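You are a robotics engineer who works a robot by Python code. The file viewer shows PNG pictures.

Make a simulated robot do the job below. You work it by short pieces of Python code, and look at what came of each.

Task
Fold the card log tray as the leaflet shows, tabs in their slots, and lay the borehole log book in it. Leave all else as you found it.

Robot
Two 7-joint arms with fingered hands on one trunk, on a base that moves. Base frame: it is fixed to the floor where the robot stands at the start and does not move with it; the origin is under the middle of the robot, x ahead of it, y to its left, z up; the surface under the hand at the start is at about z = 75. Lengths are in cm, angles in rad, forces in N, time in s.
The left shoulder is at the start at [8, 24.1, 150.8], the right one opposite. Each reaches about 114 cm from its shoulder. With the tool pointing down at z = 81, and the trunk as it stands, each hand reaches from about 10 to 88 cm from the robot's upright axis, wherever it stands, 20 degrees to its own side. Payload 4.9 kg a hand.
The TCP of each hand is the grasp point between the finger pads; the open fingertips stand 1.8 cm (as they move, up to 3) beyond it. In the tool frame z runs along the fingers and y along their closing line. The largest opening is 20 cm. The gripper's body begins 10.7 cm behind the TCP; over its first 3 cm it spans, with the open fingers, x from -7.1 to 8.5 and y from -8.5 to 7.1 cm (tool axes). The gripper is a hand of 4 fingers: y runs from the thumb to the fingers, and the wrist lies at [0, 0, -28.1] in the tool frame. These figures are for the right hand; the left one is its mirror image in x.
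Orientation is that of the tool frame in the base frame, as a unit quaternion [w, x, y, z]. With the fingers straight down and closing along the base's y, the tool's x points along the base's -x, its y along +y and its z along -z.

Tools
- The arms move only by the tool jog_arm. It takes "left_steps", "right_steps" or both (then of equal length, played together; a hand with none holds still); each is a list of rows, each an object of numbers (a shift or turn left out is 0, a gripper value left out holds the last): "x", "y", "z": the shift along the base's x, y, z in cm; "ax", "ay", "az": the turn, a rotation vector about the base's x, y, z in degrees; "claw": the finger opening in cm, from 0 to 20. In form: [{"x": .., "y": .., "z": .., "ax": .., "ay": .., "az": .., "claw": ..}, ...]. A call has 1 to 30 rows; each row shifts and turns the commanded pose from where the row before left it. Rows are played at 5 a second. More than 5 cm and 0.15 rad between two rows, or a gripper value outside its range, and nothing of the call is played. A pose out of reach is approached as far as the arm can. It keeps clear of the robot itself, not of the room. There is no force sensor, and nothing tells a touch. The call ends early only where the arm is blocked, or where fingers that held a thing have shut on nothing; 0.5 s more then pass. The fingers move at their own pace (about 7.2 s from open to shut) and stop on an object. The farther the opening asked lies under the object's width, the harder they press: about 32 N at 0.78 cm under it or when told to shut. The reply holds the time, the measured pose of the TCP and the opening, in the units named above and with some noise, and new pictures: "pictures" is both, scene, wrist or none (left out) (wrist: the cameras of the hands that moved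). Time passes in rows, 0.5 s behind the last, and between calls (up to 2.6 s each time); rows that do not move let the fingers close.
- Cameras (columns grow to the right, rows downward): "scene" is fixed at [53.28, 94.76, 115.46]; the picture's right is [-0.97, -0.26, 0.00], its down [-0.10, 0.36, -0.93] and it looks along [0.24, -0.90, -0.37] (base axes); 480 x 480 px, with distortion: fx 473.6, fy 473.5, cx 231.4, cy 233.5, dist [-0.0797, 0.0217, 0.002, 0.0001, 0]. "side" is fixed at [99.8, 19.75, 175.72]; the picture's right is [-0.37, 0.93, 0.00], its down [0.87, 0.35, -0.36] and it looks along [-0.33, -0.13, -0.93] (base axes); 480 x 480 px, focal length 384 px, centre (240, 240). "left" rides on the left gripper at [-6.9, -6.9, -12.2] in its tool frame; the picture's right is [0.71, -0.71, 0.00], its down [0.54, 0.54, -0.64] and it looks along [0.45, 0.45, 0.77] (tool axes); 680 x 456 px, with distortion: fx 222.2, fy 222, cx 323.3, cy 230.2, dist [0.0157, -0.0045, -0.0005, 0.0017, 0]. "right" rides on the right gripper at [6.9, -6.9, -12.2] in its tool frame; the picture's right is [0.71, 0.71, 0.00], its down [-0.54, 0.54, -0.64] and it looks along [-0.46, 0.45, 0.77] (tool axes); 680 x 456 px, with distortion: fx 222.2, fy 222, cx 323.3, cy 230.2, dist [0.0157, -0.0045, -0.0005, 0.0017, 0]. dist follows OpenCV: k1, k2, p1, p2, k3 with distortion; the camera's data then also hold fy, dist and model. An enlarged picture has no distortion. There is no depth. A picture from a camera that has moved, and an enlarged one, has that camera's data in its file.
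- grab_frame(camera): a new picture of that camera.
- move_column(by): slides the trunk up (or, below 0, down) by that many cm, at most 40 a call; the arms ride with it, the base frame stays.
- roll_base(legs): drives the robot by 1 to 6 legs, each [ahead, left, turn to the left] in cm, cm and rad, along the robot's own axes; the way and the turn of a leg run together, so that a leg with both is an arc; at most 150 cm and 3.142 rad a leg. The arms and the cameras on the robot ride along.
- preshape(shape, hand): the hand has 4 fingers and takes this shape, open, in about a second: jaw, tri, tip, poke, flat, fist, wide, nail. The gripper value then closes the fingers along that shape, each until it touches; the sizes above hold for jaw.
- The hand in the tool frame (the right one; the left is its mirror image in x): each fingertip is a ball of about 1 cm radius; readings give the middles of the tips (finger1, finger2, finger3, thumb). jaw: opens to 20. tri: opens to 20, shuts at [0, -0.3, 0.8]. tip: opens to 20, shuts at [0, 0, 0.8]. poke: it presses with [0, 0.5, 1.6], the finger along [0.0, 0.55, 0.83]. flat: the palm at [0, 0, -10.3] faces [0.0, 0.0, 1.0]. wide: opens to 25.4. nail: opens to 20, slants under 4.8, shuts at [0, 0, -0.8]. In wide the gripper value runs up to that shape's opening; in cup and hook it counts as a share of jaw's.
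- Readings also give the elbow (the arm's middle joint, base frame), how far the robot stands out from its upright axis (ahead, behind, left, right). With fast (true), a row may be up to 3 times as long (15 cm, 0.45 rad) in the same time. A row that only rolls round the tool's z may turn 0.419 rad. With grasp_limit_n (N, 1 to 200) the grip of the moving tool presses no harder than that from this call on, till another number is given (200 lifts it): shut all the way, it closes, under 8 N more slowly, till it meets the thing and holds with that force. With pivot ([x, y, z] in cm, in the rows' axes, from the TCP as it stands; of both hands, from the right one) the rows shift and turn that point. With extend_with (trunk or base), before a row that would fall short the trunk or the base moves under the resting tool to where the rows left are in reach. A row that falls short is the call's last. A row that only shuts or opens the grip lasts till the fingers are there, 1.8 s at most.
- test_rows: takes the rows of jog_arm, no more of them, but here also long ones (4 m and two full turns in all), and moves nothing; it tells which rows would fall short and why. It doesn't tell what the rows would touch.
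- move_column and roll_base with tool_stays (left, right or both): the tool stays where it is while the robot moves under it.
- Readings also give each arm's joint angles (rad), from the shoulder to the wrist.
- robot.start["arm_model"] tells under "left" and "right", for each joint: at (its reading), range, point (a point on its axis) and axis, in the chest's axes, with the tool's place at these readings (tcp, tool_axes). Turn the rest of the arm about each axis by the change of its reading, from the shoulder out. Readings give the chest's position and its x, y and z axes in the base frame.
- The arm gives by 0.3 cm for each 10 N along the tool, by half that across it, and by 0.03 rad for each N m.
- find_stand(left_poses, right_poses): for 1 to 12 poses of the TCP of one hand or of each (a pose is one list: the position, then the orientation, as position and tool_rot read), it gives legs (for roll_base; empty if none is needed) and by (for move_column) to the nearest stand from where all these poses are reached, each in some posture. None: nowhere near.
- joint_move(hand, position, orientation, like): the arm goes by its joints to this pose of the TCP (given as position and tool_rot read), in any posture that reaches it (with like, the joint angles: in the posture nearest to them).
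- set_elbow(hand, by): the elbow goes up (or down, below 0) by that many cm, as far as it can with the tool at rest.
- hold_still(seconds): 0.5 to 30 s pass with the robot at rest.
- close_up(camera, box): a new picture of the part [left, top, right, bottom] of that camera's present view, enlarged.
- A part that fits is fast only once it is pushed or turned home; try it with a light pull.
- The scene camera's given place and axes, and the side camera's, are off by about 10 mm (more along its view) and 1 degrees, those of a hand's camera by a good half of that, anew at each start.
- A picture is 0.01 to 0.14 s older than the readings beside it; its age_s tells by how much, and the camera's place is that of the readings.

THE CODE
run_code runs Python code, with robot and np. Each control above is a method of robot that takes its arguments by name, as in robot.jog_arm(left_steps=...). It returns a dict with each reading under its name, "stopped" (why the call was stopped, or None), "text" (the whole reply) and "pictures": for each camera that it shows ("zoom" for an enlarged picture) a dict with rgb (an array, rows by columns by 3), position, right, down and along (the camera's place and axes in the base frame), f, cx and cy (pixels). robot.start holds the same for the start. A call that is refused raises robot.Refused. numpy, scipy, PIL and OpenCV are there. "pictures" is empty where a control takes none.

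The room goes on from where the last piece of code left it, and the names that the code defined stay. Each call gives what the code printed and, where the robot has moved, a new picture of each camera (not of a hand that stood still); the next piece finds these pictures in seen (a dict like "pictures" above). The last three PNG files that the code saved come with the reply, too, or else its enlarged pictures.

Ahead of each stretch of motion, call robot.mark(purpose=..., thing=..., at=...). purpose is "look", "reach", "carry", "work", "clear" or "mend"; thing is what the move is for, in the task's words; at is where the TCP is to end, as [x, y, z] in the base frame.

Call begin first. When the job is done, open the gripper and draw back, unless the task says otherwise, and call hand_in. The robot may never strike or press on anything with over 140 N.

Request:
begin()

```text
The code runs in /workdir/runs/start0.
time_s: 0.0
left_position: [58.18, 8.1, 91.33]
left_tool_rot: [-0.001, -0.001, 1.0, 0.001]
left_width: 19.98
left_shape: jaw
left_fingertips: [[-11.01, 0.04, 0.76], [0.02, 10.97, 0.79], [11.06, 0.03, 0.85], [0.0, -10.97, 0.84]]
left_joint angles: [-0.33, 0.19, 0.026, 1.777, -0.005, -1.963, 1.874]
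left_elbow: [19.59, 19.85, 107.54]
right_position: [69.4, -41.42, 98.46]
right_tool_rot: [-0.001, 0.0, 1.0, 0.001]
right_width: 20.0
right_shape: jaw
right_fingertips: [[10.93, 0.01, 0.81], [0.0, 10.92, 0.8], [-10.92, -0.04, 0.86], [-0.03, -10.98, 0.88]]
right_joint angles: [0.363, 0.478, -0.122, 1.534, 0.063, -2.005, -1.798]
right_elbow: [30.91, -32.09, 112.86]
trunk travel left (down, up): [-52.6, 31.4]
robot x, y, heading: [0.02, -0.48, -0.0]
stands out: [81.4, 30.0, 33.9, 53.5]
chest position: [0.62, -0.13, 150.76]
chest axes: [[1.0, 0.0, -0.004], [0.0, 1.0, 0.0011], [0.004, -0.0011, 1.0]]
at 0 s; pictures: scene, right, left, side
```

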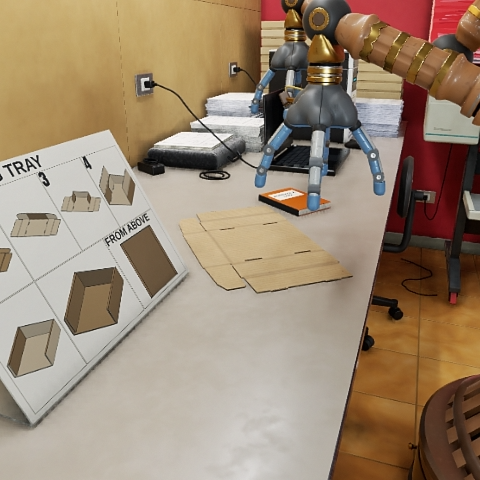

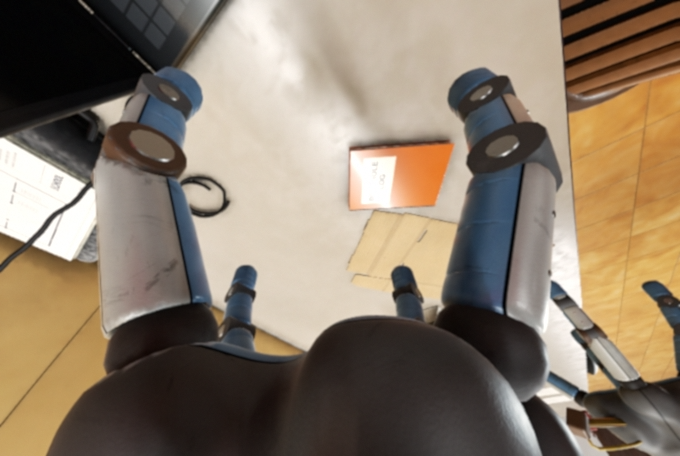

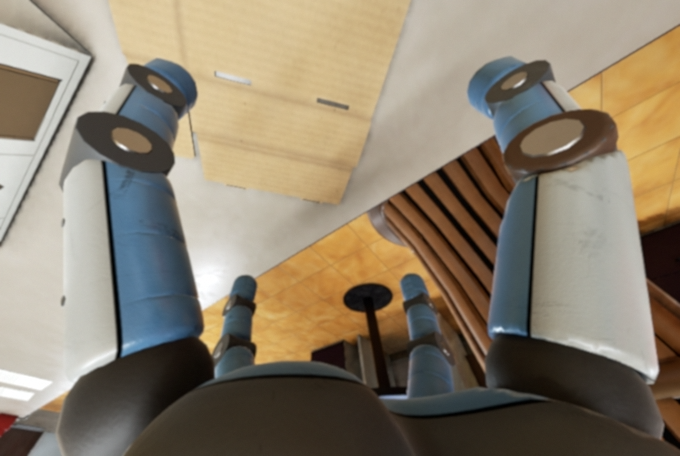

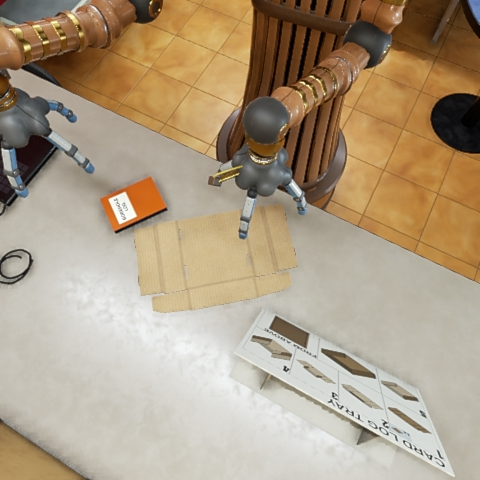

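```python
from PIL import Image
import json
print(robot.start.keys())
print(robot.start["arm_model"])
def save(r,name,key='zoom'):
    Image.fromarray(r['pictures'][key]['rgb']).save(name)
r=robot.close_up(camera='side',box=[225,295,465,480]); z1=r['pictures']['zoom']; print({k:v for k,v in z1.items() if k!='rgb'}, z1['rgb'].shape)
Image.fromarray(z1['rgb'][::-1,::-1]).save('a.png')
r=robot.close_up(camera='scene',box=[0,120,200,320]); save(r,'b.png')
r=robot.close_up(camera='side',box=[120,170,310,330]); save(r,'c.png'); z3=r['pictures']['zoom']
```

```text
dict_keys(['stopped', 'text', 'time_s', 'left_position', 'left_tool_rot', 'left_width', 'left_shape', 'left_fingertips', 'left_joint angles', 'left_elbow', 'right_position', 'right_tool_rot', 'right_width', 'right_shape', 'right_fingertips', 'right_joint angles', 'right_elbow', 'trunk travel left (down, up)', 'robot x, y, heading', 'stands out', 'chest position', 'chest axes', 'pictures', 'arm_model'])
{'left': {'at': [-0.33004, 0.18937, 0.02531, 1.77657, -0.00593, -1.96297, 1.87379], 'range': [[-1.8675, 1.8675], [-1.15192, 2.16421], [-2.56563, 2.56563], [0.03491, 2.56563], [-2.86234, 2.86234], [-2.00713, 2.00713], [-3.00197, 3.00197]], 'point': [[7.35, 24.27, 11.05], [7.4, 24.26, 0.02], [9.84, 23.42, -13.15], [19.42, 20.26, -43.07], [32.56, 16.13, -41.75], [57.24, 8.4, -30.84], [57.29, 8.39, -37.84]], 'axis': [[-0.004, 0.0011, 1.0], [-0.3242, -0.946, -0.0003], [-0.182, 0.0621, 0.9813], [-0.3005, -0.9538, 0.0046], [-0.8793, 0.2752, -0.3887], [-0.2983, -0.9545, -0.0009], [-0.007, 0.0012, 1.0]], 'slides': [False, False, False, False, False, False, False], 'tcp': [57.44, 8.37, -58.91], 'tool_axes': [[-1.0, 0.0, -0.007], [0.0, 1.0, -0.0012], [0.007, -0.0012, -1.0]]}, 'right': {'at': [0.36268, 0.47822, -0.1227, 1.53449,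 0.06283, -2.00608, -1.79804], 'range': [[-1.8675, 1.8675], [-1.15192, 2.16421], [-2.56563, 2.56563], [0.03491, 2.56563], [-2.86234, 2.86234], [-2.00713, 2.00713], [-3.00197, 3.00197]], 'point': [[7.35, -23.92, 11.1], [7.4, -23.93, 0.07], [13.22, -26.14, -11.81], [30.38, -32.1, -37.64], [43.68, -35.43, -35.72], [68.4, -41.15, -23.71], [68.45, -41.16, -30.71]], 'axis': [[0.004, -0.0011, -1.0], [-0.3548, -0.935, -0.0004], [0.4339, -0.1642, -0.8859], [-0.2508, -0.9664, 0.0563], [0.8806, -0.2036, 0.428], [-0.2251, -0.9743, -0.0003], [0.007, -0.0012, -1.0]], 'slides': [False, False, False, False, False, False, False], 'tcp': [68.59, -41.18, -51.78], 'tool_axes': [[-1.0, -0.0002, -0.007], [-0.0002, 1.0, -0.0012], [0.007, -0.0012, -1.0]]}}
{'position': array([ 99.8 ,  19.75, 175.72]), 'right': array([-0.3747,  0.9271,  0.    ]), 'down': array([ 0.8652,  0.3497, -0.3594]), 'along': array([-0.3332, -0.1347, -0.9332]), 'f': 769.1, 'cx': 30.0, 'cy': 0.0, 'age_s': 0.023} (480, 480, 3)
at 0 s; pictures: a.png, b.png, c.png
```

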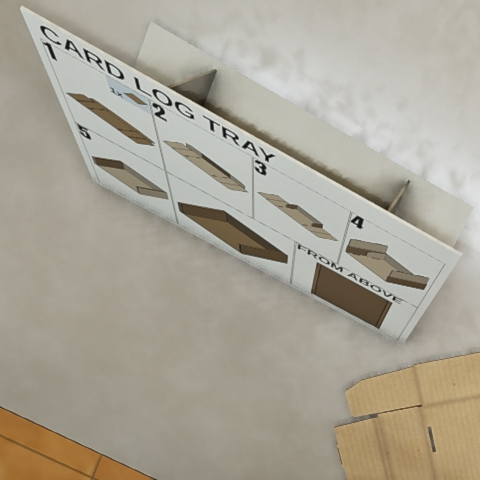

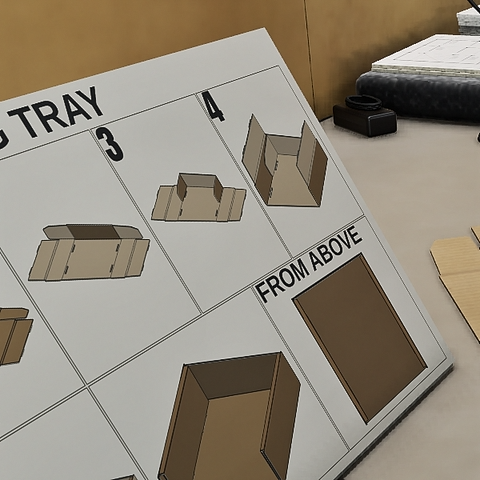

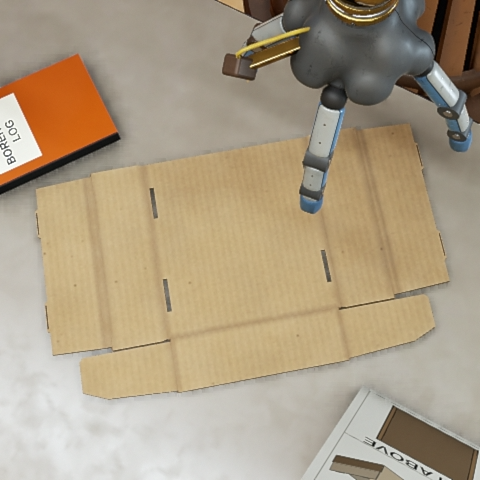

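```python
import cv2
def zoom(cam,box):
    return robot.close_up(camera=cam,box=box)['pictures']['zoom']
def tile(ims,n=2):
    ims=[i['rgb'] if isinstance(i,dict) else i for i in ims]
    h=max(i.shape[0] for i in ims); w=max(i.shape[1] for i in ims)
    rows=(len(ims)+n-1)//n
    out=np.zeros((rows*h,n*w,3),np.uint8)
    for k,i in enumerate(ims):
        out[(k//n)*h:(k//n)*h+i.shape[0],(k%n)*w:(k%n)*w+i.shape[1]]=i
    return out
def sv(a,name): Image.fromarray(a['rgb'] if isinstance(a,dict) else a).save(name)
sv(tile([zoom('scene',b) for b in ([0,180,80,260],[45,160,125,240],[80,145,160,225],[0,305,80,385],[50,258,135,343],[105,215,190,300])],3),'a.png')
sv(tile([zoom('side',b)['rgb'][::-1,::-1] for b in ([370,385,450,465],[320,360,400,440],[275,330,355,410],[235,310,315,390],[360,355,440,435],[310,325,390,405])],3),'b.png')
zs=[zoom('side',b) for b in ([128,200,218,290],[215,190,305,280],[128,245,218,335],[215,235,305,325])]
sv(tile(zs),'c.png')
```

```text
at 0 s; pictures: a.png, b.png, c.png
```

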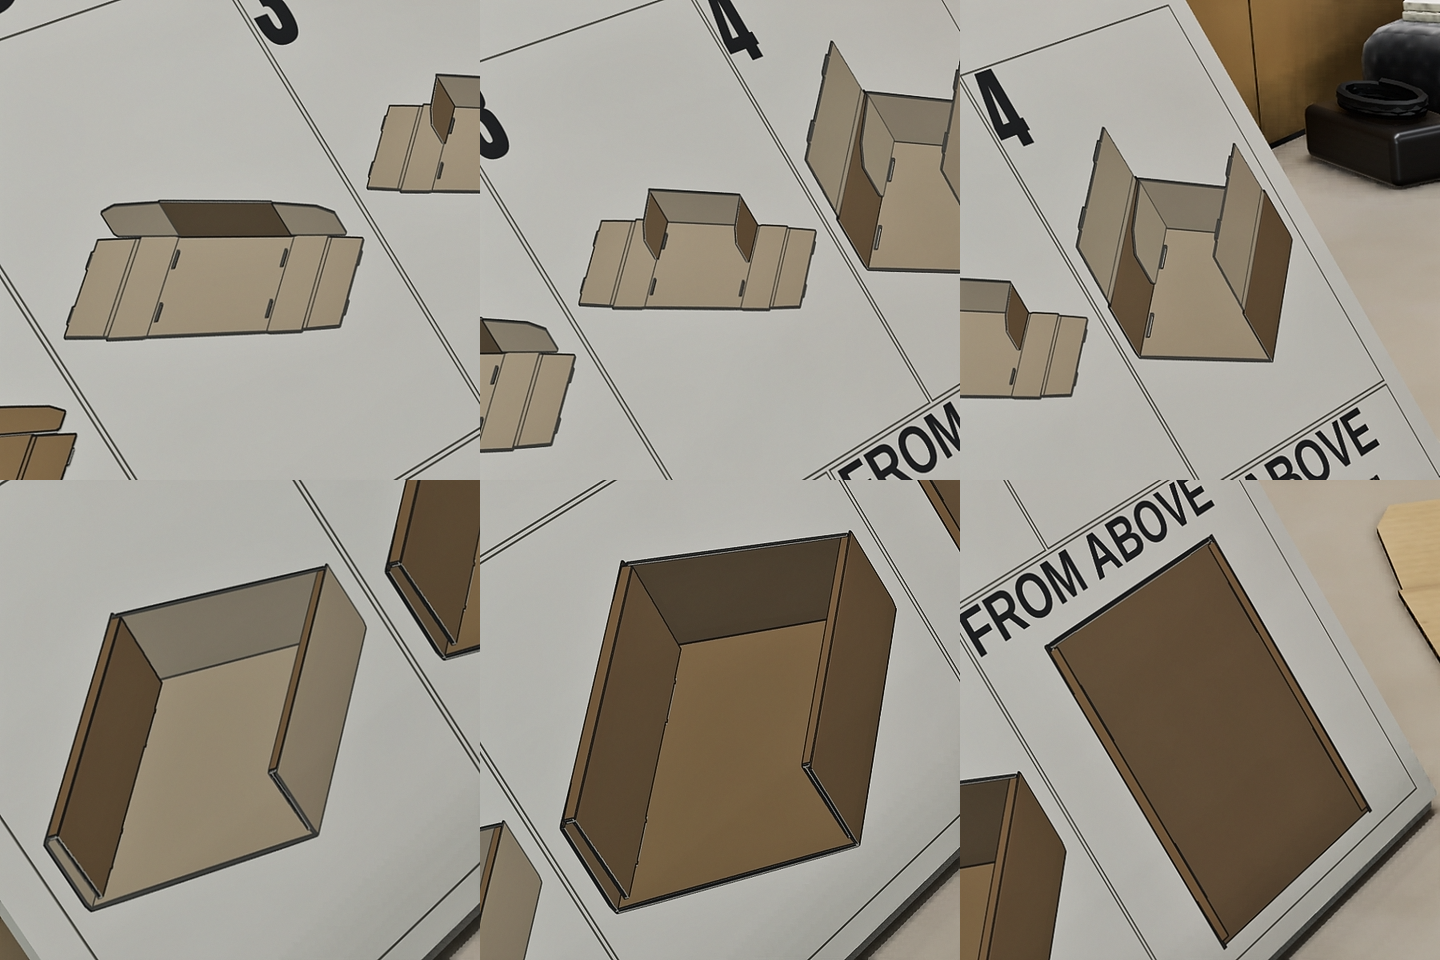

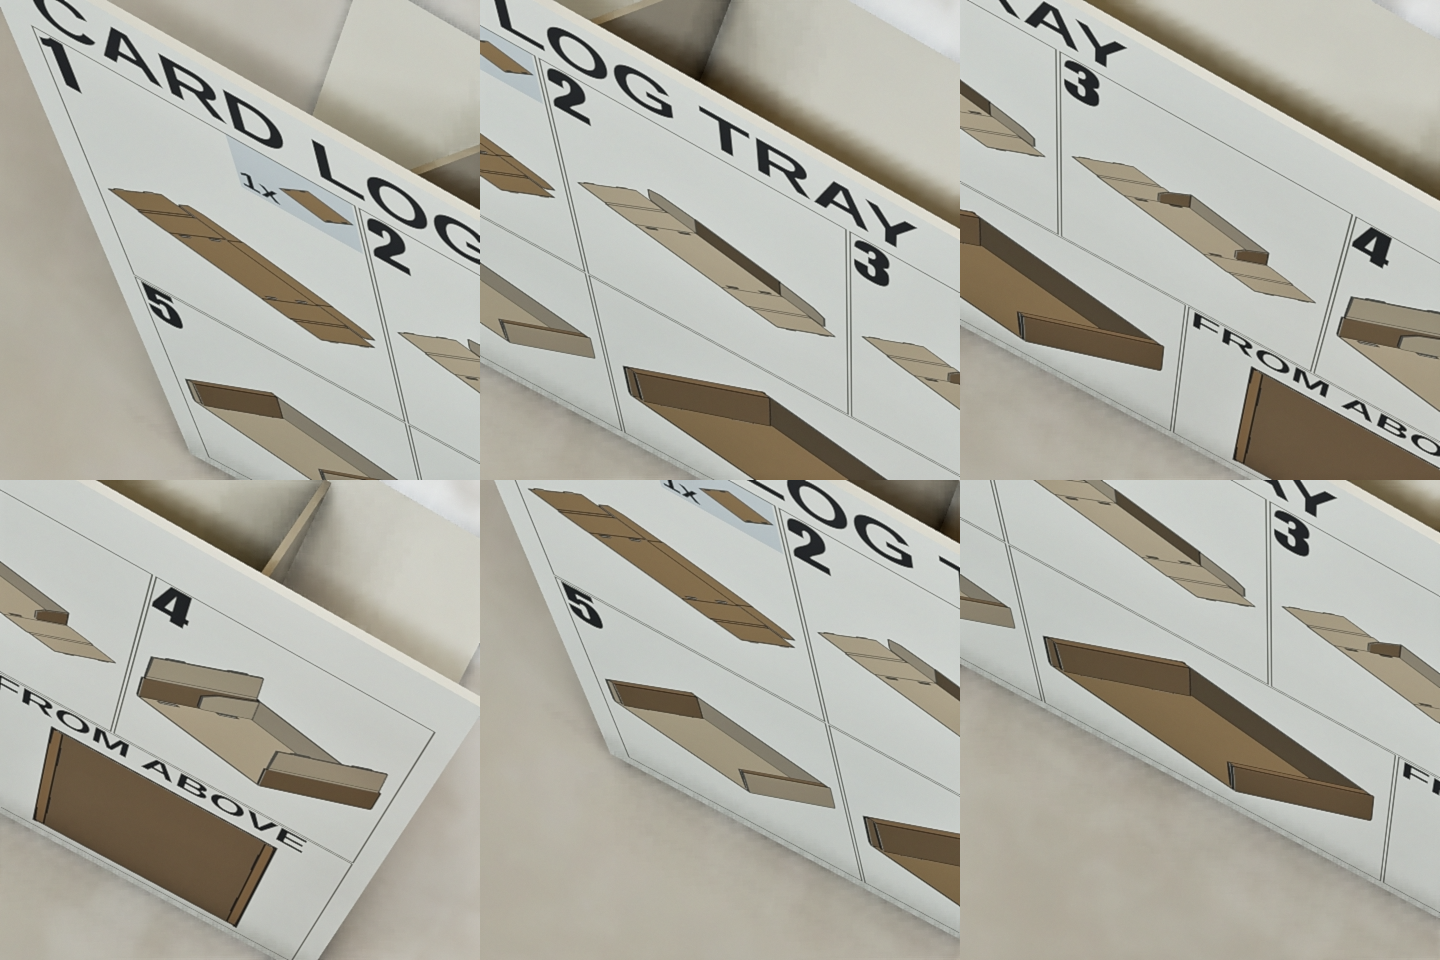

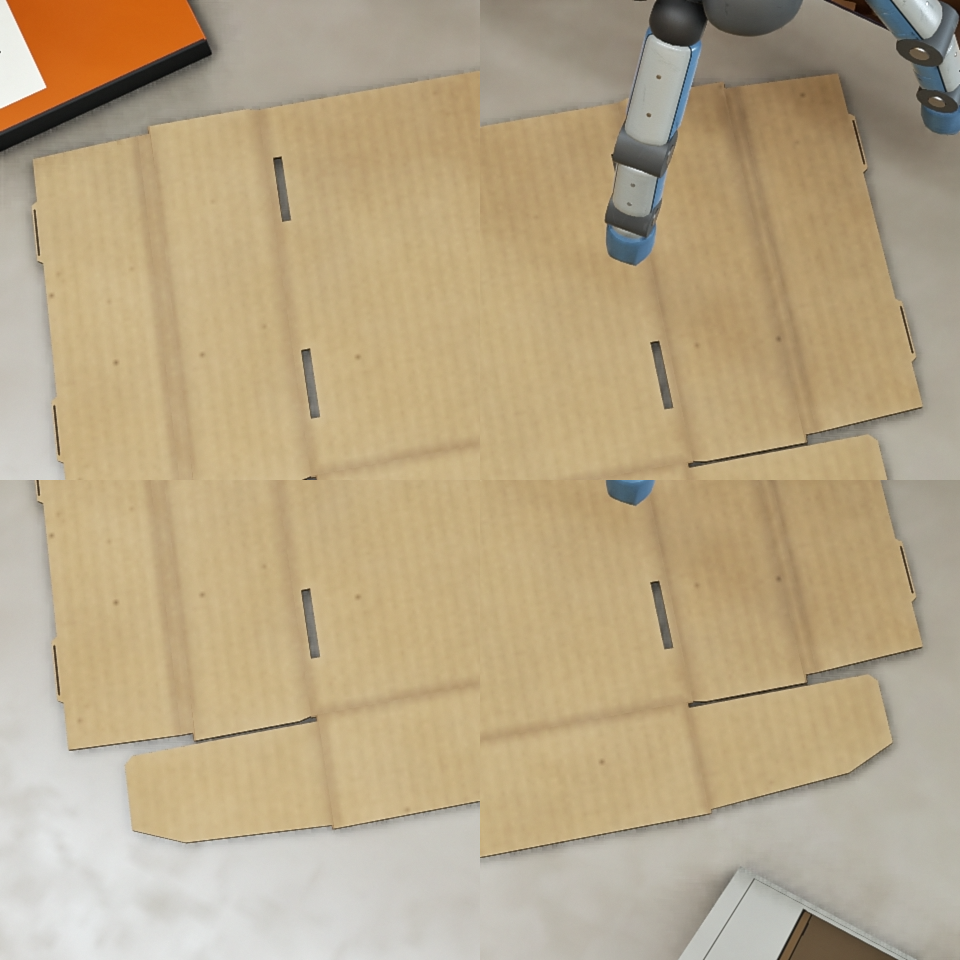

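```python
S=robot.start['pictures']
for k,v in S.items(): print(k,{a:b for a,b in v.items() if a!='rgb'})
def camR(c): return np.array([c['right'],c['down'],c['along']],float)
def proj(c,P):
    P=np.atleast_2d(np.array(P,float)); q=(P-np.array(c['position']))@camR(c).T
    x=q[:,0]/q[:,2]; y=q[:,1]/q[:,2]
    d=c.get('dist')
    if d is not None:
        k1,k2,p1,p2,k3=d; r2=x*x+y*y; s=1+k1*r2+k2*r2*r2+k3*r2**3
        x,y=x*s+2*p1*x*y+p2*(r2+2*x*x), y*s+p1*(r2+2*y*y)+2*p2*x*y
    return np.stack([c['f']*x+c['cx'],c.get('fy',c['f'])*y+c['cy']],1)
def ray(c,uv):
    K=np.array([[c['f'],0,c['cx']],[0,c.get('fy',c['f']),c['cy']],[0,0,1.]])
    d=c.get('dist'); d=np.zeros(5) if d is None else np.array(d,float)
    n=cv2.undistortPoints(np.array([[uv]],float),K,d)[0,0]
    v=camR(c).T@np.array([n[0],n[1],1.]); return np.array(c['position'],float),v/np.linalg.norm(v)
def onz(c,uv,z=75.):
    o,v=ray(c,uv); return o+v*(z-o[2])/v[2]
def tri(obs):
    A=np.zeros((3,3));b=np.zeros(3)
    for c,uv in obs:
        o,v=ray(c,uv);M=np.eye(3)-np.outer(v,v);A+=M;b+=M@o
    p=np.linalg.solve(A,b)
    return p,[round(float(np.linalg.norm(np.cross(p-ray(c,uv)[0],ray(c,uv)[1]))),2) for c,uv in obs]
def ortho(c,x0=40,x1=90,y0=-35,y1=25,z=75.,s=16,grid=True):
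    # up = +x, left = +y
    H=int((x1-x0)*s);W=int((y1-y0)*s)
    X,Y=np.meshgrid(x1-np.arange(H)/s,y1-np.arange(W)/s,indexing='ij')
    P=np.stack([X.ravel(),Y.ravel(),np.full(X.size,z)],1)
    uv=proj(c,P).astype(np.float32)
    im=cv2.remap(c['rgb'],uv[:,0].reshape(H,W),uv[:,1].reshape(H,W),cv2.INTER_CUBIC)
    if grid:
        for x in range(int(np.ceil(x0/5))*5,int(x1)+1,5):
            for y in range(int(np.ceil(y0/5))*5,int(y1)+1,5):
                cv2.drawMarker(im,(int((y1-y)*s),int((x1-x)*s)),(255,0,0),cv2.MARKER_CROSS,6,1)
            cv2.putText(im,str(x),(2,int((x1-x)*s)),0,0.4,(255,0,0))
        for y in range(int(np.ceil(y0/5))*5,int(y1)+1,5): cv2.putText(im,str(y),(int((y1-y)*s),10),0,0.4,(255,0,0))
    return im
np.set_printoptions(precision=2,suppress=True,linewidth=150)
zS=zoom('side',[90,130,310,350]); zC=zoom('scene',[170,140,370,340])
sv(ortho(zS,x0=35),'a.png'); sv(ortho(zC,x0=35),'b.png')
sv(tile([ortho(S['left'],x0=35,s=12),ortho(S['right'],x0=35,s=12)]),'c.png')
```

```text
scene {'position': array([ 53.28,  94.76, 115.46]), 'right': array([-0.9654, -0.2608,  0.    ]), 'down': array([-0.0976,  0.3612, -0.9274]), 'along': array([ 0.2418, -0.8953, -0.3741]), 'f': 473.6, 'cx': 231.4, 'cy': 233.5, 'fy': 473.5, 'dist': array([-0.0797,  0.0217,  0.002 ,  0.0001,  0.    ]), 'model': 'radial', 'age_s': 0.029}
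right {'position': array([ 62.49, -48.28, 110.54]), 'right': array([-0.7078,  0.7064,  0.0024]), 'down': array([0.5417, 0.5407, 0.6435]), 'along': array([ 0.4533,  0.4568, -0.7655]), 'f': 222.2, 'cx': 323.3, 'cy': 230.2, 'fy': 222.0, 'dist': array([ 0.0157, -0.0045, -0.0005,  0.0017,  0.    ]), 'model': 'radial', 'age_s': 0.033}
left {'position': array([ 65.14,   1.38, 103.59]), 'right': array([-0.7078, -0.7064, -0.0009]), 'down': array([-0.5409,  0.5412,  0.6438]), 'along': array([-0.4543,  0.4562, -0.7652]), 'f': 222.2, 'cx': 323.3, 'cy': 230.2, 'fy': 222.0, 'dist': array([ 0.0157, -0.0045, -0.0005,  0.0017,  0.    ]), 'model': 'radial', 'age_s': 0.04}
side {'position': array([ 99.8 ,  19.75, 175.72]), 'right': array([-0.3747,  0.9271,  0.    ]), 'down': array([ 0.8652,  0.3497, -0.3594]), 'along': array([-0.3332, -0.1347, -0.9332]), 'f': 384.5, 'cx': 240.0, 'cy': 240.0, 'age_s': 0.023}
at 0 s; pictures: a.png, b.png, c.png
```

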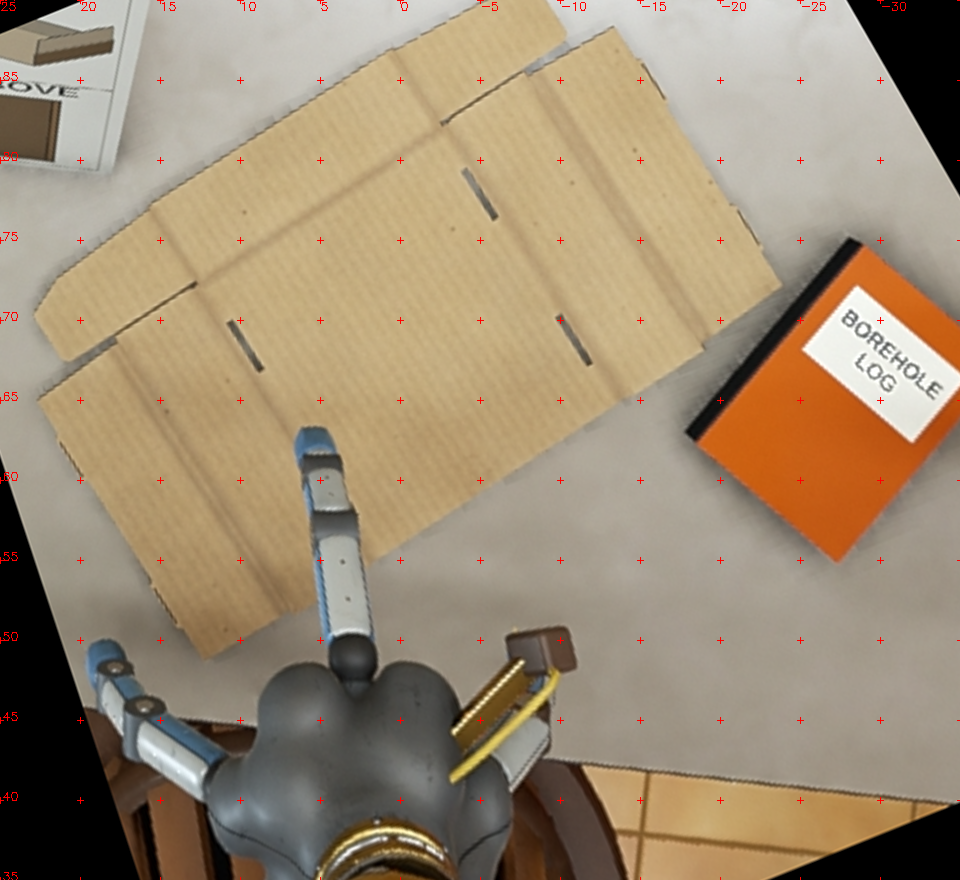

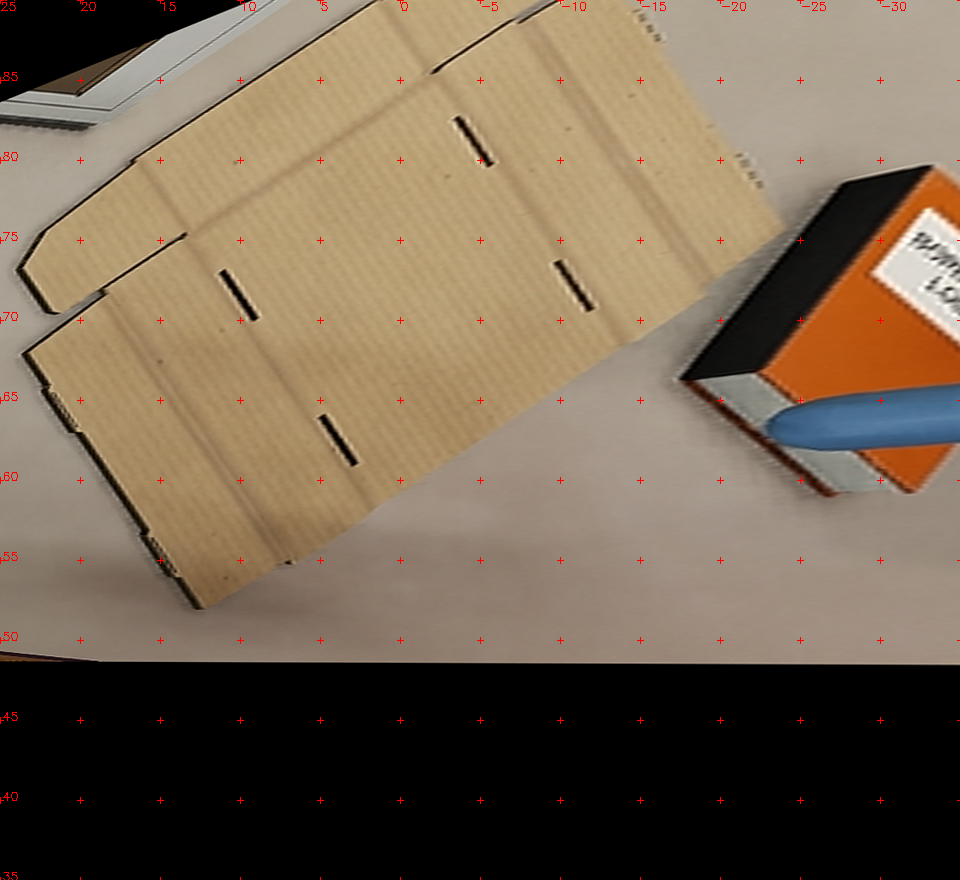

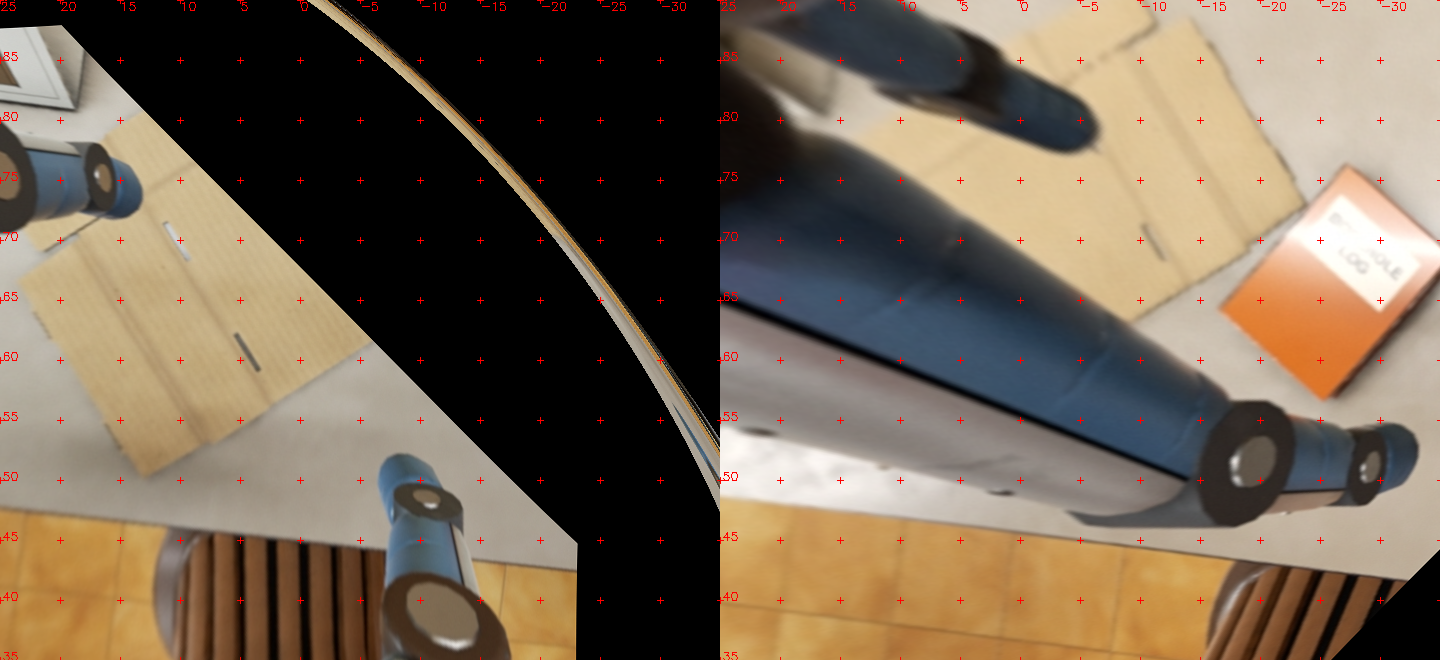

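```python
zc=[zoom('scene',b) for b in ([205,245,285,325],[280,235,360,315],[170,190,250,270],[240,170,320,250])]
sv(tile(zc),'a.png')
zf=[zoom('scene',b) for b in ([235,125,315,205],[280,140,360,220],[330,125,410,205],[235,55,315,135])]
sv(tile(zf),'b.png')
zh=[zoom('left',b) for b in ([90,40,230,180],[450,40,590,180],[190,260,300,370],[370,260,480,370])]
print(zh[0]['rgb'].shape)
sv(tile(zh),'c.png')
```

```text
(455, 680, 3)
at 0 s; pictures: a.png, b.png, c.png
```

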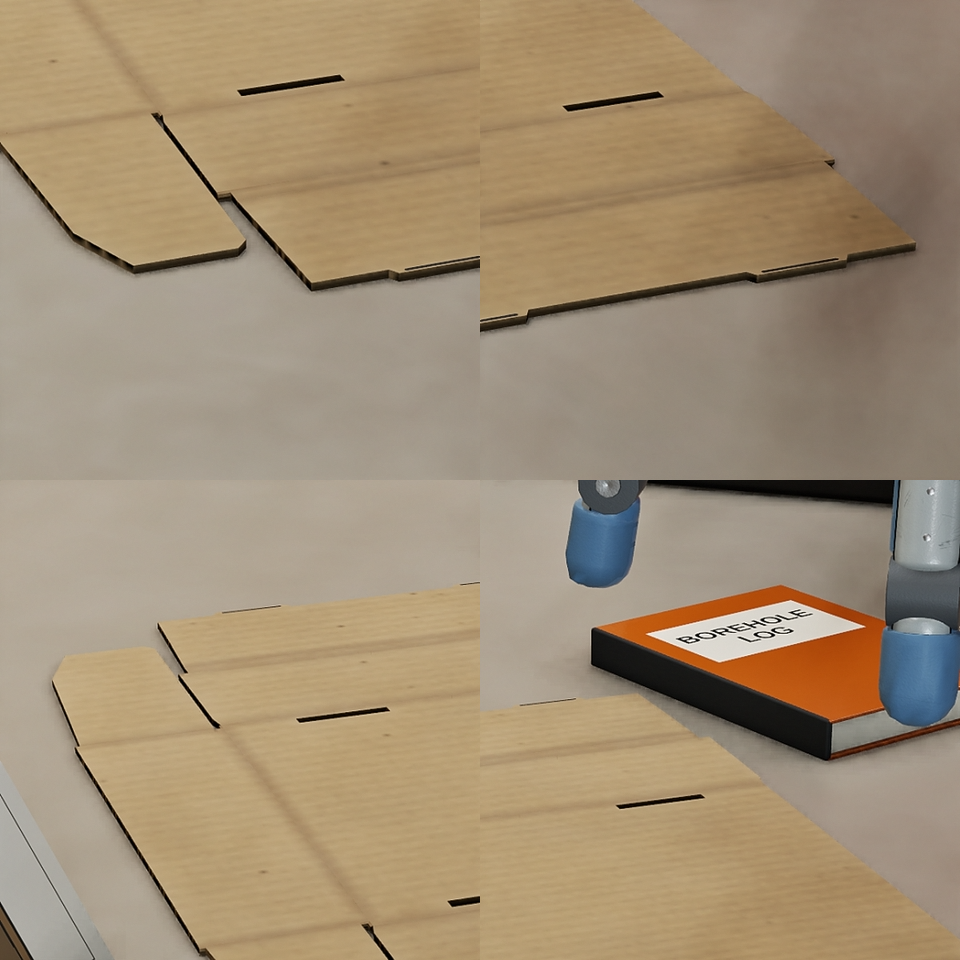

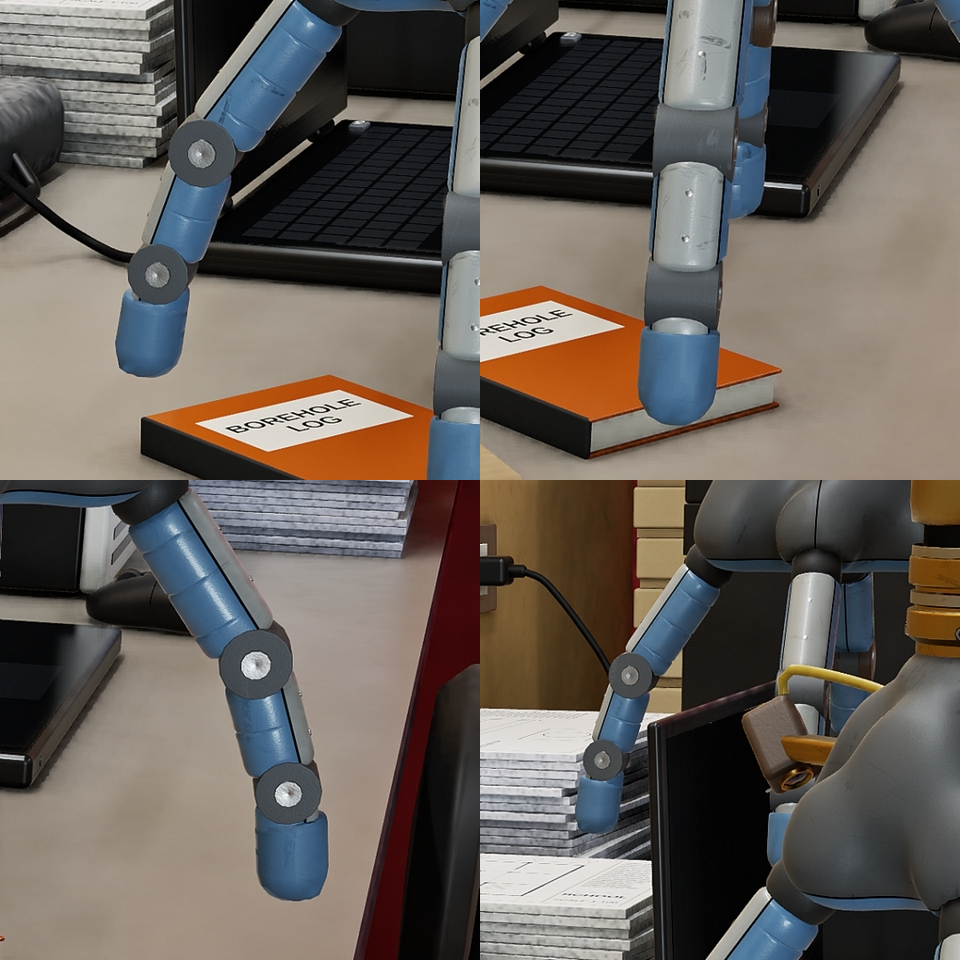

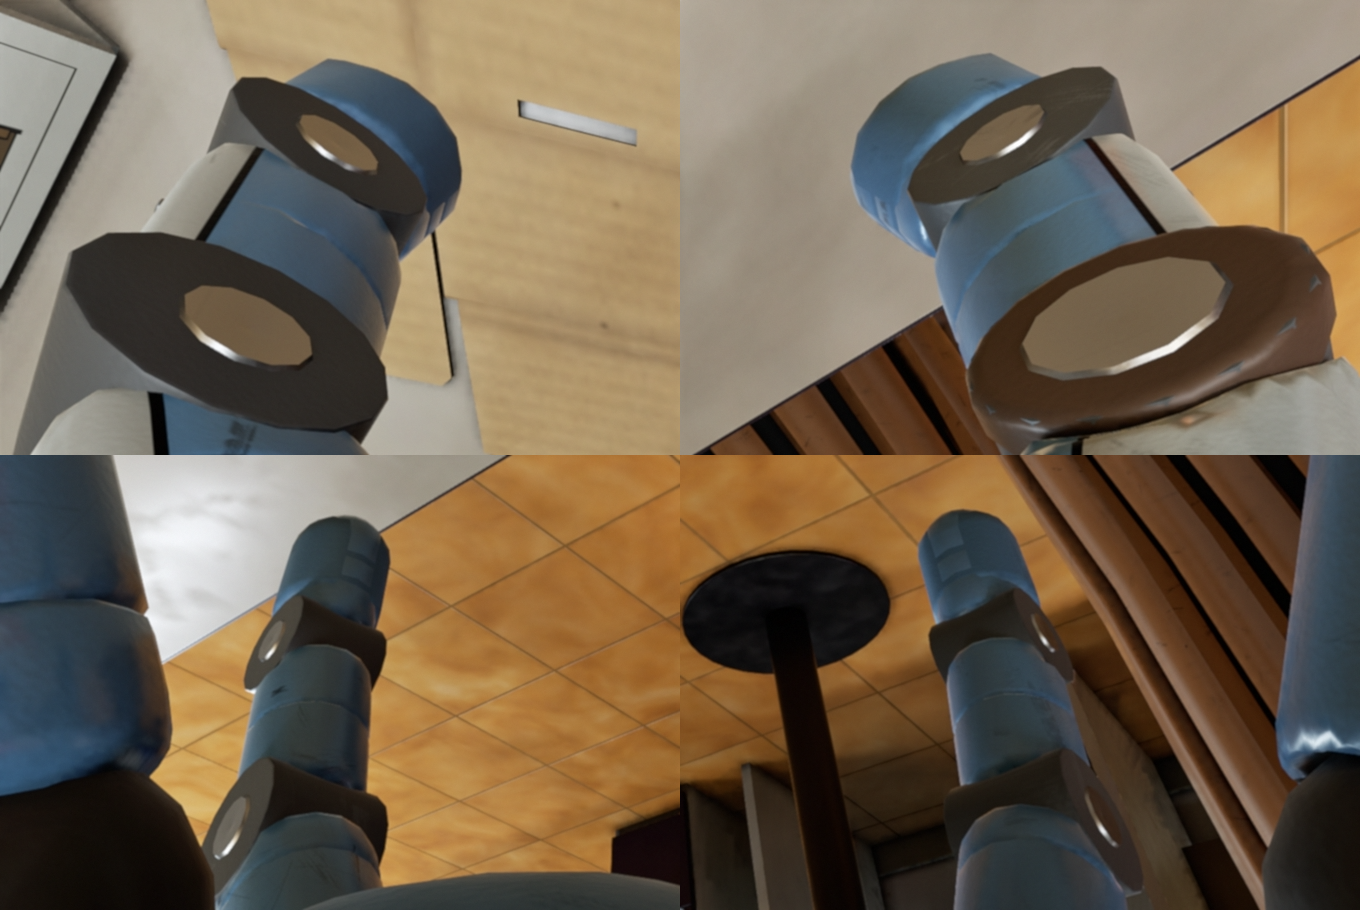

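```python
zsf=[zoom('side',b) for b in ([230,170,310,250],[40,100,120,180],[0,140,80,220],[92,160,172,240])]
sv(tile(zsf),'a.png')
zl=[zoom('left',b) for b in ([195,40,315,120],[280,65,400,145],[280,160,400,240],[160,130,280,210])]
sv(tile(zl),'b.png')
zr=[zoom('right',b) for b in ([340,135,460,215],[335,200,455,280],[185,250,305,330],[345,250,465,330])]
sv(tile(zr),'c.png')
```

```text
at 0 s; pictures: a.png, b.png, c.png
```

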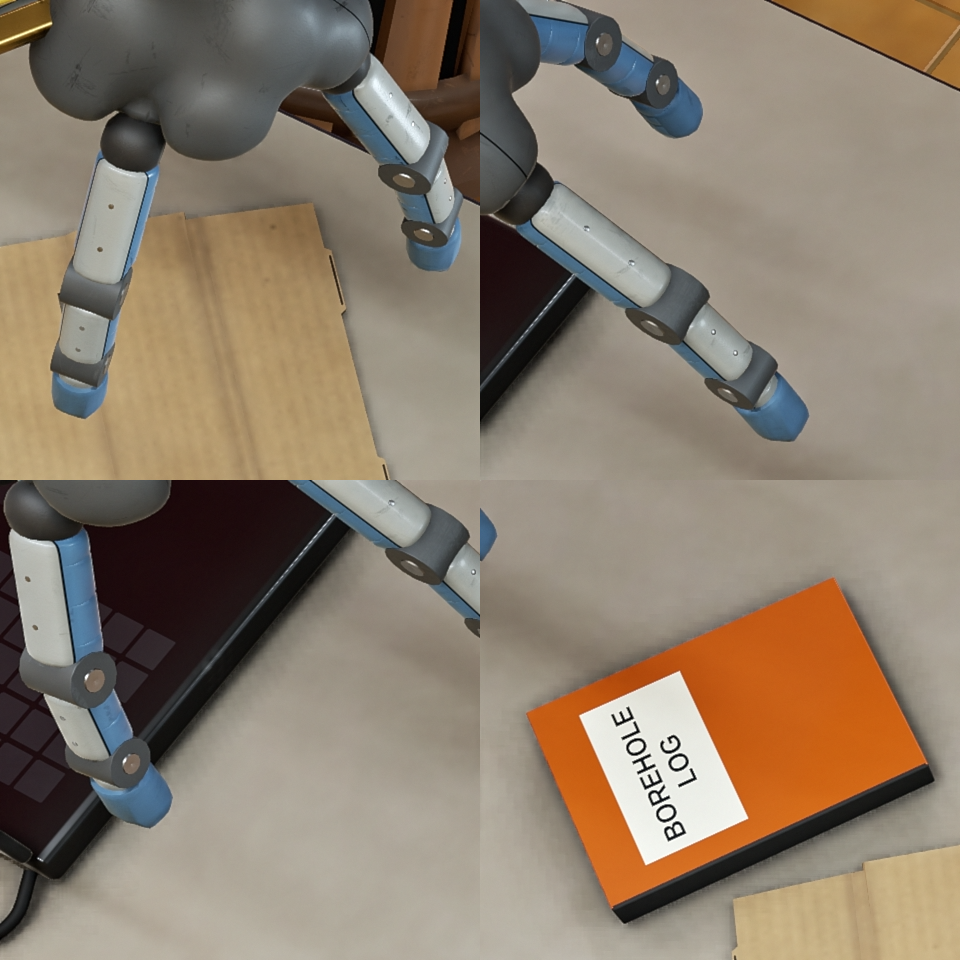

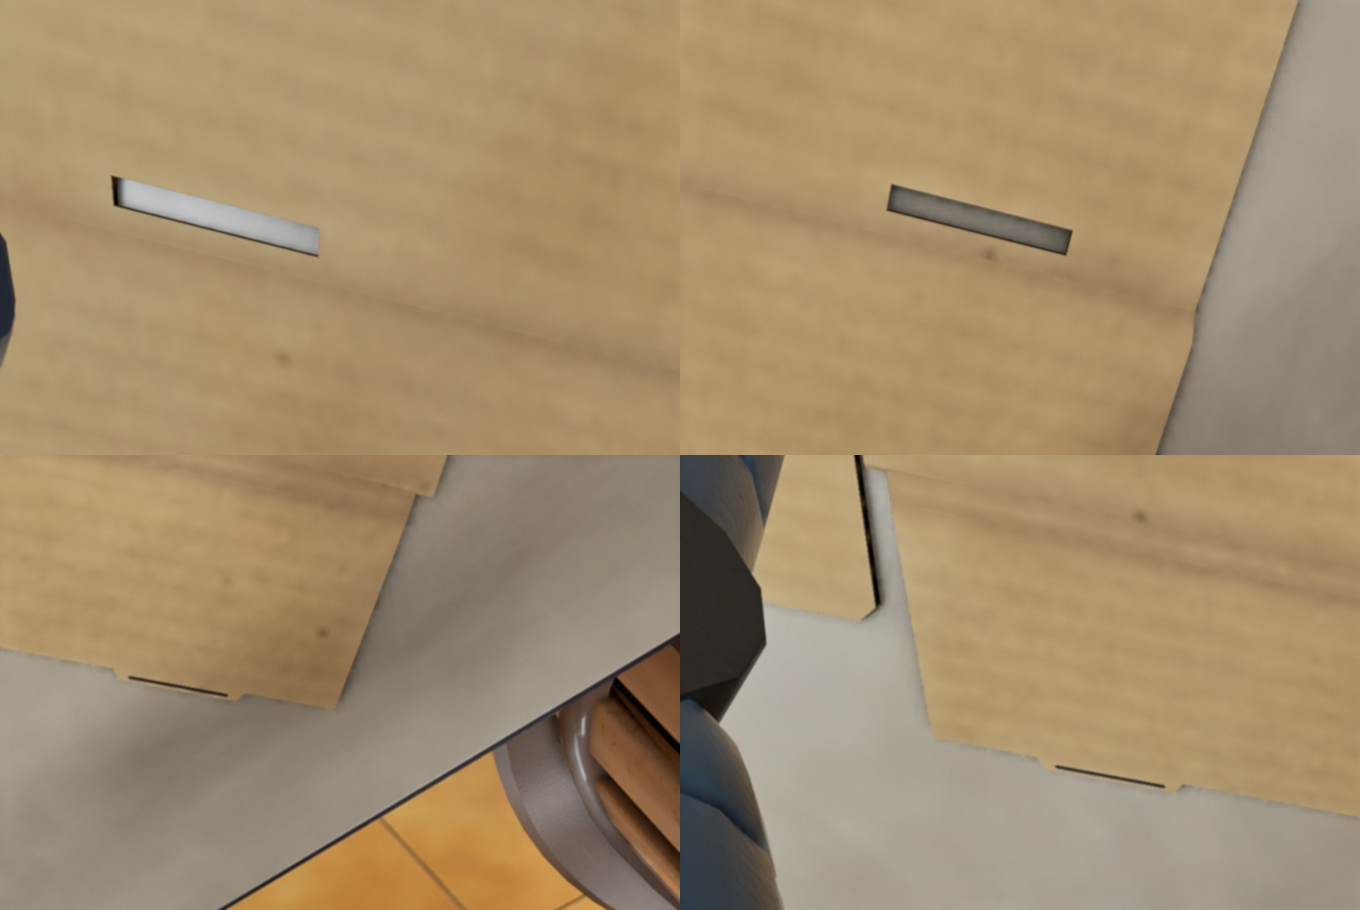

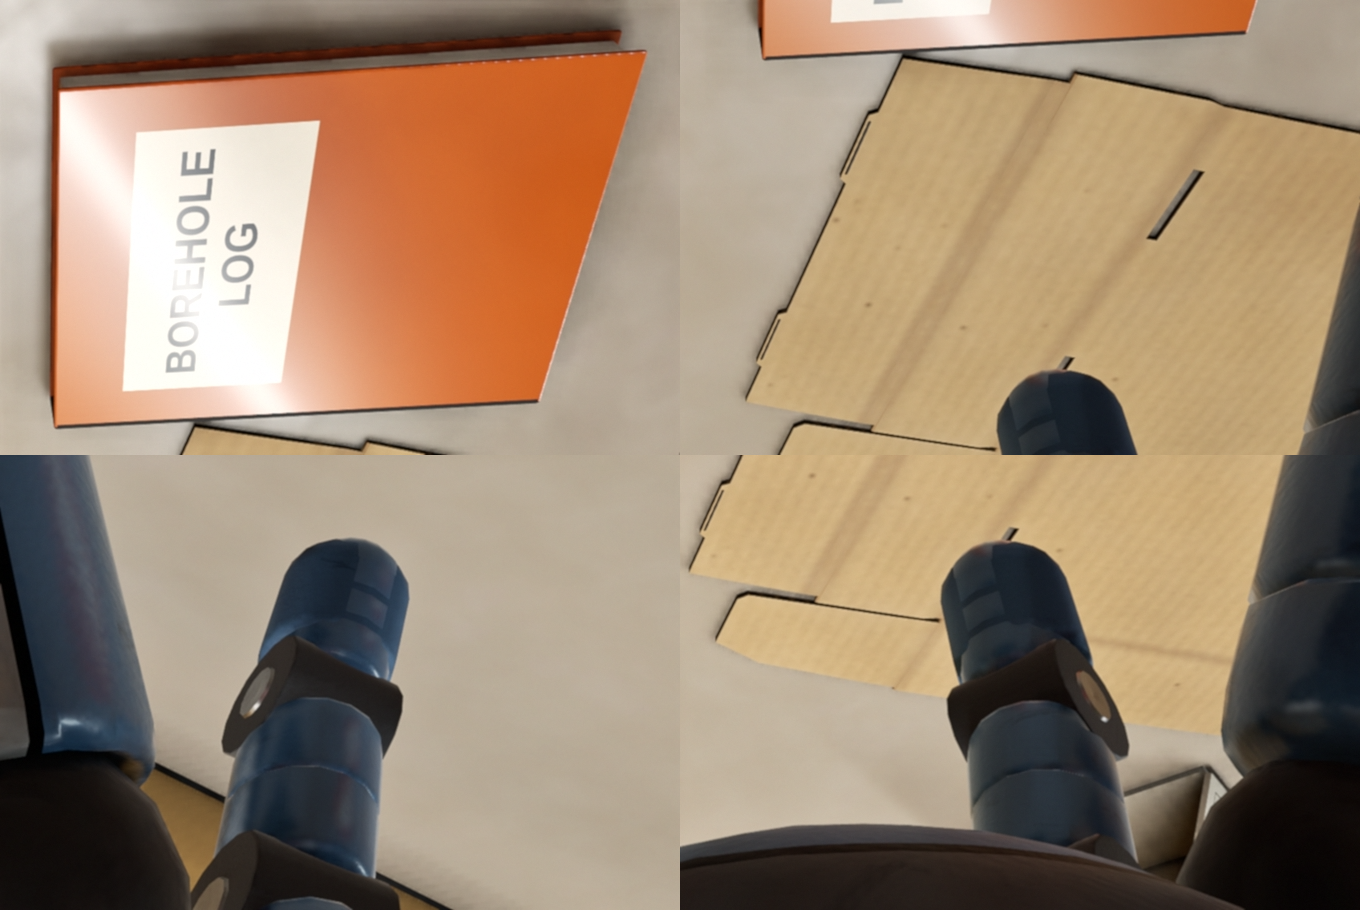

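```python
from scipy.spatial.transform import Rotation as Rot
from scipy.optimize import least_squares
def q2R(q): return Rot.from_quat([q[1],q[2],q[3],q[0]]).as_matrix()
def R2q(R): x,y,z,w=Rot.from_matrix(R).as_quat(); return [w,x,y,z]
def tips(r,h): return np.array(r[h+'_position'])+np.array(r[h+'_fingertips'])@q2R(r[h+'_tool_rot']).T
st=robot.start
TL=tips(st,'left');TR=tips(st,'right')
known={'L1':TL[0],'L2':TL[1],'L3':TL[2],'R1':TR[0],'R2':TR[1],'R3':TR[2]}
OBS=[('side',zs[0],'RF',(33,158)),('side',zs[0],'sRF',(282,188.5)),('side',zs[0],'sRB',(310.5,383)),('side',zs[1],'LF',(358,73)),('side',zs[1],'LB',(442,407)),('side',zs[1],'sLB',(181.5,374.7)),
('side',zs[2],'RB',(69,270)),('side',zs[2],'bR',(333,348)),('side',zs[2],'eR1',(133,350)),('side',zs[2],'eR2',(186,362)),('side',zs[3],'bL',(231,334)),('side',zs[3],'eL1',(412,262)),('side',zs[3],'eL2',(368,293)),
('scene',zc[0],'sLB',(290.7,85.2)),('scene',zc[0],'LB',(311,282)),('scene',zc[0],'eL1',(134,265)),('scene',zc[0],'eL2',(74,234)),('scene',zc[1],'sLF',(133.5,101.7)),('scene',zc[1],'LF',(436,243)),
('scene',zc[2],'sRB',(342.7,234.5)),('scene',zc[2],'RB',(158,143)),('scene',zc[2],'eR2',(53,201)),('scene',zc[2],'eR1',(63,177)),('scene',zc[2],'bR',(76,267)),('scene',zc[2],'bL',(201,469)),('scene',zc[3],'sRF',(180,321.7)),('scene',zc[3],'RF',(156,214)),
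('scene',zf[0],'L1',(149,345)),('scene',zf[1],'L2',(197,388)),('scene',zf[2],'L3',(292,385)),('scene',zf[3],'R3',(117,332)),
('side',zsf[0],'L1',(78,389)),('side',zsf[0],'L2',(433,244)),('side',zsf[1],'R1',(196,111)),('side',zsf[1],'R2',(299,412)),('side',zsf[2],'R3',(143,317)),
('side',zsf[3],'kA',(47,233)),('side',zsf[3],'kB',(354,98)),('side',zsf[3],'kC',(447,284)),('side',zsf[3],'kD',(132,429)),
('right',zr[0],'kA',(60,91)),('right',zr[0],'kB',(646,51)),('right',zr[0],'kC',(538,400)),('right',zr[0],'kD',(55,426)),
('scene',zc[3],'kD',(114,147)),('scene',zc[3],'kA',(300,106)),('scene',zc[3],'kC',(353,242)),('scene',zf[1],'kB',(302,371)),
('left',zl[0],'sLB',(215.7,217)),('left',zl[1],'sLF',(299.2,220)),('left',zl[2],'LF',(335,254)),('left',zl[3],'LB',(252,283)),
('right',zr[1],'RF',(223,58)),('right',zr[1],'RB',(67,400)),('right',zr[1],'sRF',(496,205)),('right',zr[2],'R3',(347,143)),('right',zr[3],'R2',(323,145)),('left',zh[2],'L2',(339,110)),('left',zh[3],'L3',(288,103))]
cams=['side','scene','left','right']
def corr(c,p):
    c=dict(c); R=camR(c)
    c['position']=np.array(c['position'])+R.T@p[:3]
    R2=Rot.from_rotvec(p[3:6]).as_matrix()@R
    c['right'],c['down'],c['along']=R2
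    return c
def bundle():
    cardp=sorted({o[2] for o in OBS if o[2] not in known and o[2][0]!='k'}); bookp=['kA','kB','kC','kD']
    def unpack(x):
        C={c:x[6*i:6*i+6] for i,c in enumerate(cams)}; zc_,zb=x[24:26]; P=dict(known)
        for i,n in enumerate(cardp+bookp): P[n]=np.r_[x[26+2*i:28+2*i],zb if n in bookp else zc_]
        return C,P
    def res(x):
        C,P=unpack(x); out=[]
        for cn,c,n,uv in OBS:
            out+=list((proj(corr(c,C[cn]),P[n])[0]-uv)/(4. if n in known else 1.2))
        for cn in cams:
            s=1 if cn in('side','scene') else .6
            out+=list(C[cn]/(np.array([.7,.7,1.2,.012,.012,.012])*s))
        return np.array(out)
    x0=np.r_[np.zeros(24),75.3,77]
    for n in cardp+bookp:
        o=[o for o in OBS if o[2]==n][0]; x0=np.r_[x0,onz(o[1],o[3])[:2]]
    s=least_squares(res,x0); C,P=unpack(s.x)
    cov=np.linalg.inv(s.jac.T@s.jac); print('sd z',np.sqrt(cov[24,24]),np.sqrt(np.diag(cov)[26:30]),'rms',np.sqrt(np.mean(s.fun**2)))
    for o,e in zip(OBS,s.fun[:2*len(OBS)].reshape(-1,2)):
        if np.abs(e).max()>1.3: print(o[0],o[2],e)
    return C,P
CC,P=bundle()
for k,v in CC.items(): print(k,v[:3],np.degrees(v[3:]))
for k,v in P.items(): print(k,v)
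O=(P['sLB']+P['sLF']+P['sRB']+P['sRF'])/4
U=(P['LF']+P['LB']-P['RF']-P['RB']);U/=np.linalg.norm(U); V=np.cross(U,[0,0,1])
print(O,U,V,np.degrees(np.arctan2(V[1],V[0])))
for k,v in P.items(): print(k,np.array([(v-O)@V,(v-O)@U]))
```

```text
sd z 0.07261843747903288 [0.06 0.1  0.07 0.08] rms 0.5751152876402899
scene kD [-0.72  1.36]
scene kC [-2.18 -0.56]
side [ 0.08  0.44 -0.24] [ 0.5   0.11 -0.6 ]
scene [ 0.35 -0.36  0.18] [ 0.2  -0.77 -0.9 ]
left [-0.27 -0.1   0.32] [-0.4  -0.22 -0.4 ]
right [-0.09  0.43 -1.07] [0.26 0.22 0.24]
L1 [69.19  8.16 90.55]
L2 [58.14 19.07 90.56]
L3 [47.12  8.11 90.5 ]
R1 [ 58.47 -41.41  97.67]
R2 [ 69.4  -30.5   97.68]
R3 [ 80.32 -41.46  97.58]
LB [66.68 23.16 75.12]
LF [50.46 12.93 75.12]
RB [ 89.53 -13.08  75.12]
RF [ 73.36 -23.33  75.12]
bL [78.6  16.15 75.12]
bR [88.28  0.78 75.12]
eL1 [71.95 23.31 75.12]
eL2 [74.22 21.8  75.12]
eR1 [92.03 -8.31 75.12]
eR2 [91.54 -5.65 75.12]
sLB [69.92 10.12 75.12]
sLF [60.81  4.39 75.12]
sRB [79.21 -4.56 75.12]
sRF [ 70.06 -10.3   75.12]
kA [ 68.73 -36.28  76.61]
kB [ 56.69 -25.84  76.61]
kC [ 64.16 -17.27  76.61]
kD [ 76.21 -27.72  76.61]
[70.   -0.09 75.12] [-0.53  0.85  0.  ] [ 0.85  0.53 -0.  ] 32.245344970804936
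L1 [3.72 7.41]
L2 [ 0.19 22.53]
L3 [-14.98  19.14]
R1 [-31.8 -28.8]
R2 [-16.73 -25.4 ]
R3 [-13.35 -40.5 ]
LB [ 9.6  21.43]
LF [-9.57 21.44]
RB [  9.58 -21.41]
RF [ -9.56 -21.45]
bL [15.94  9.15]
bR [15.93 -9.02]
eL1 [14.13 18.74]
eL2 [15.25 16.26]
eR1 [ 14.24 -18.71]
eR2 [ 15.25 -16.2 ]
sLB [5.38 8.68]
sLF [-5.39  8.69]
sRB [ 5.41 -8.7 ]
sRF [-5.4  -8.67]
kA [-20.38 -29.93]
kB [-25.   -14.68]
kC [-14.11 -11.41]
kD [ -9.49 -26.69]
at 0 s; pictures: none, as the robot has not moved
```

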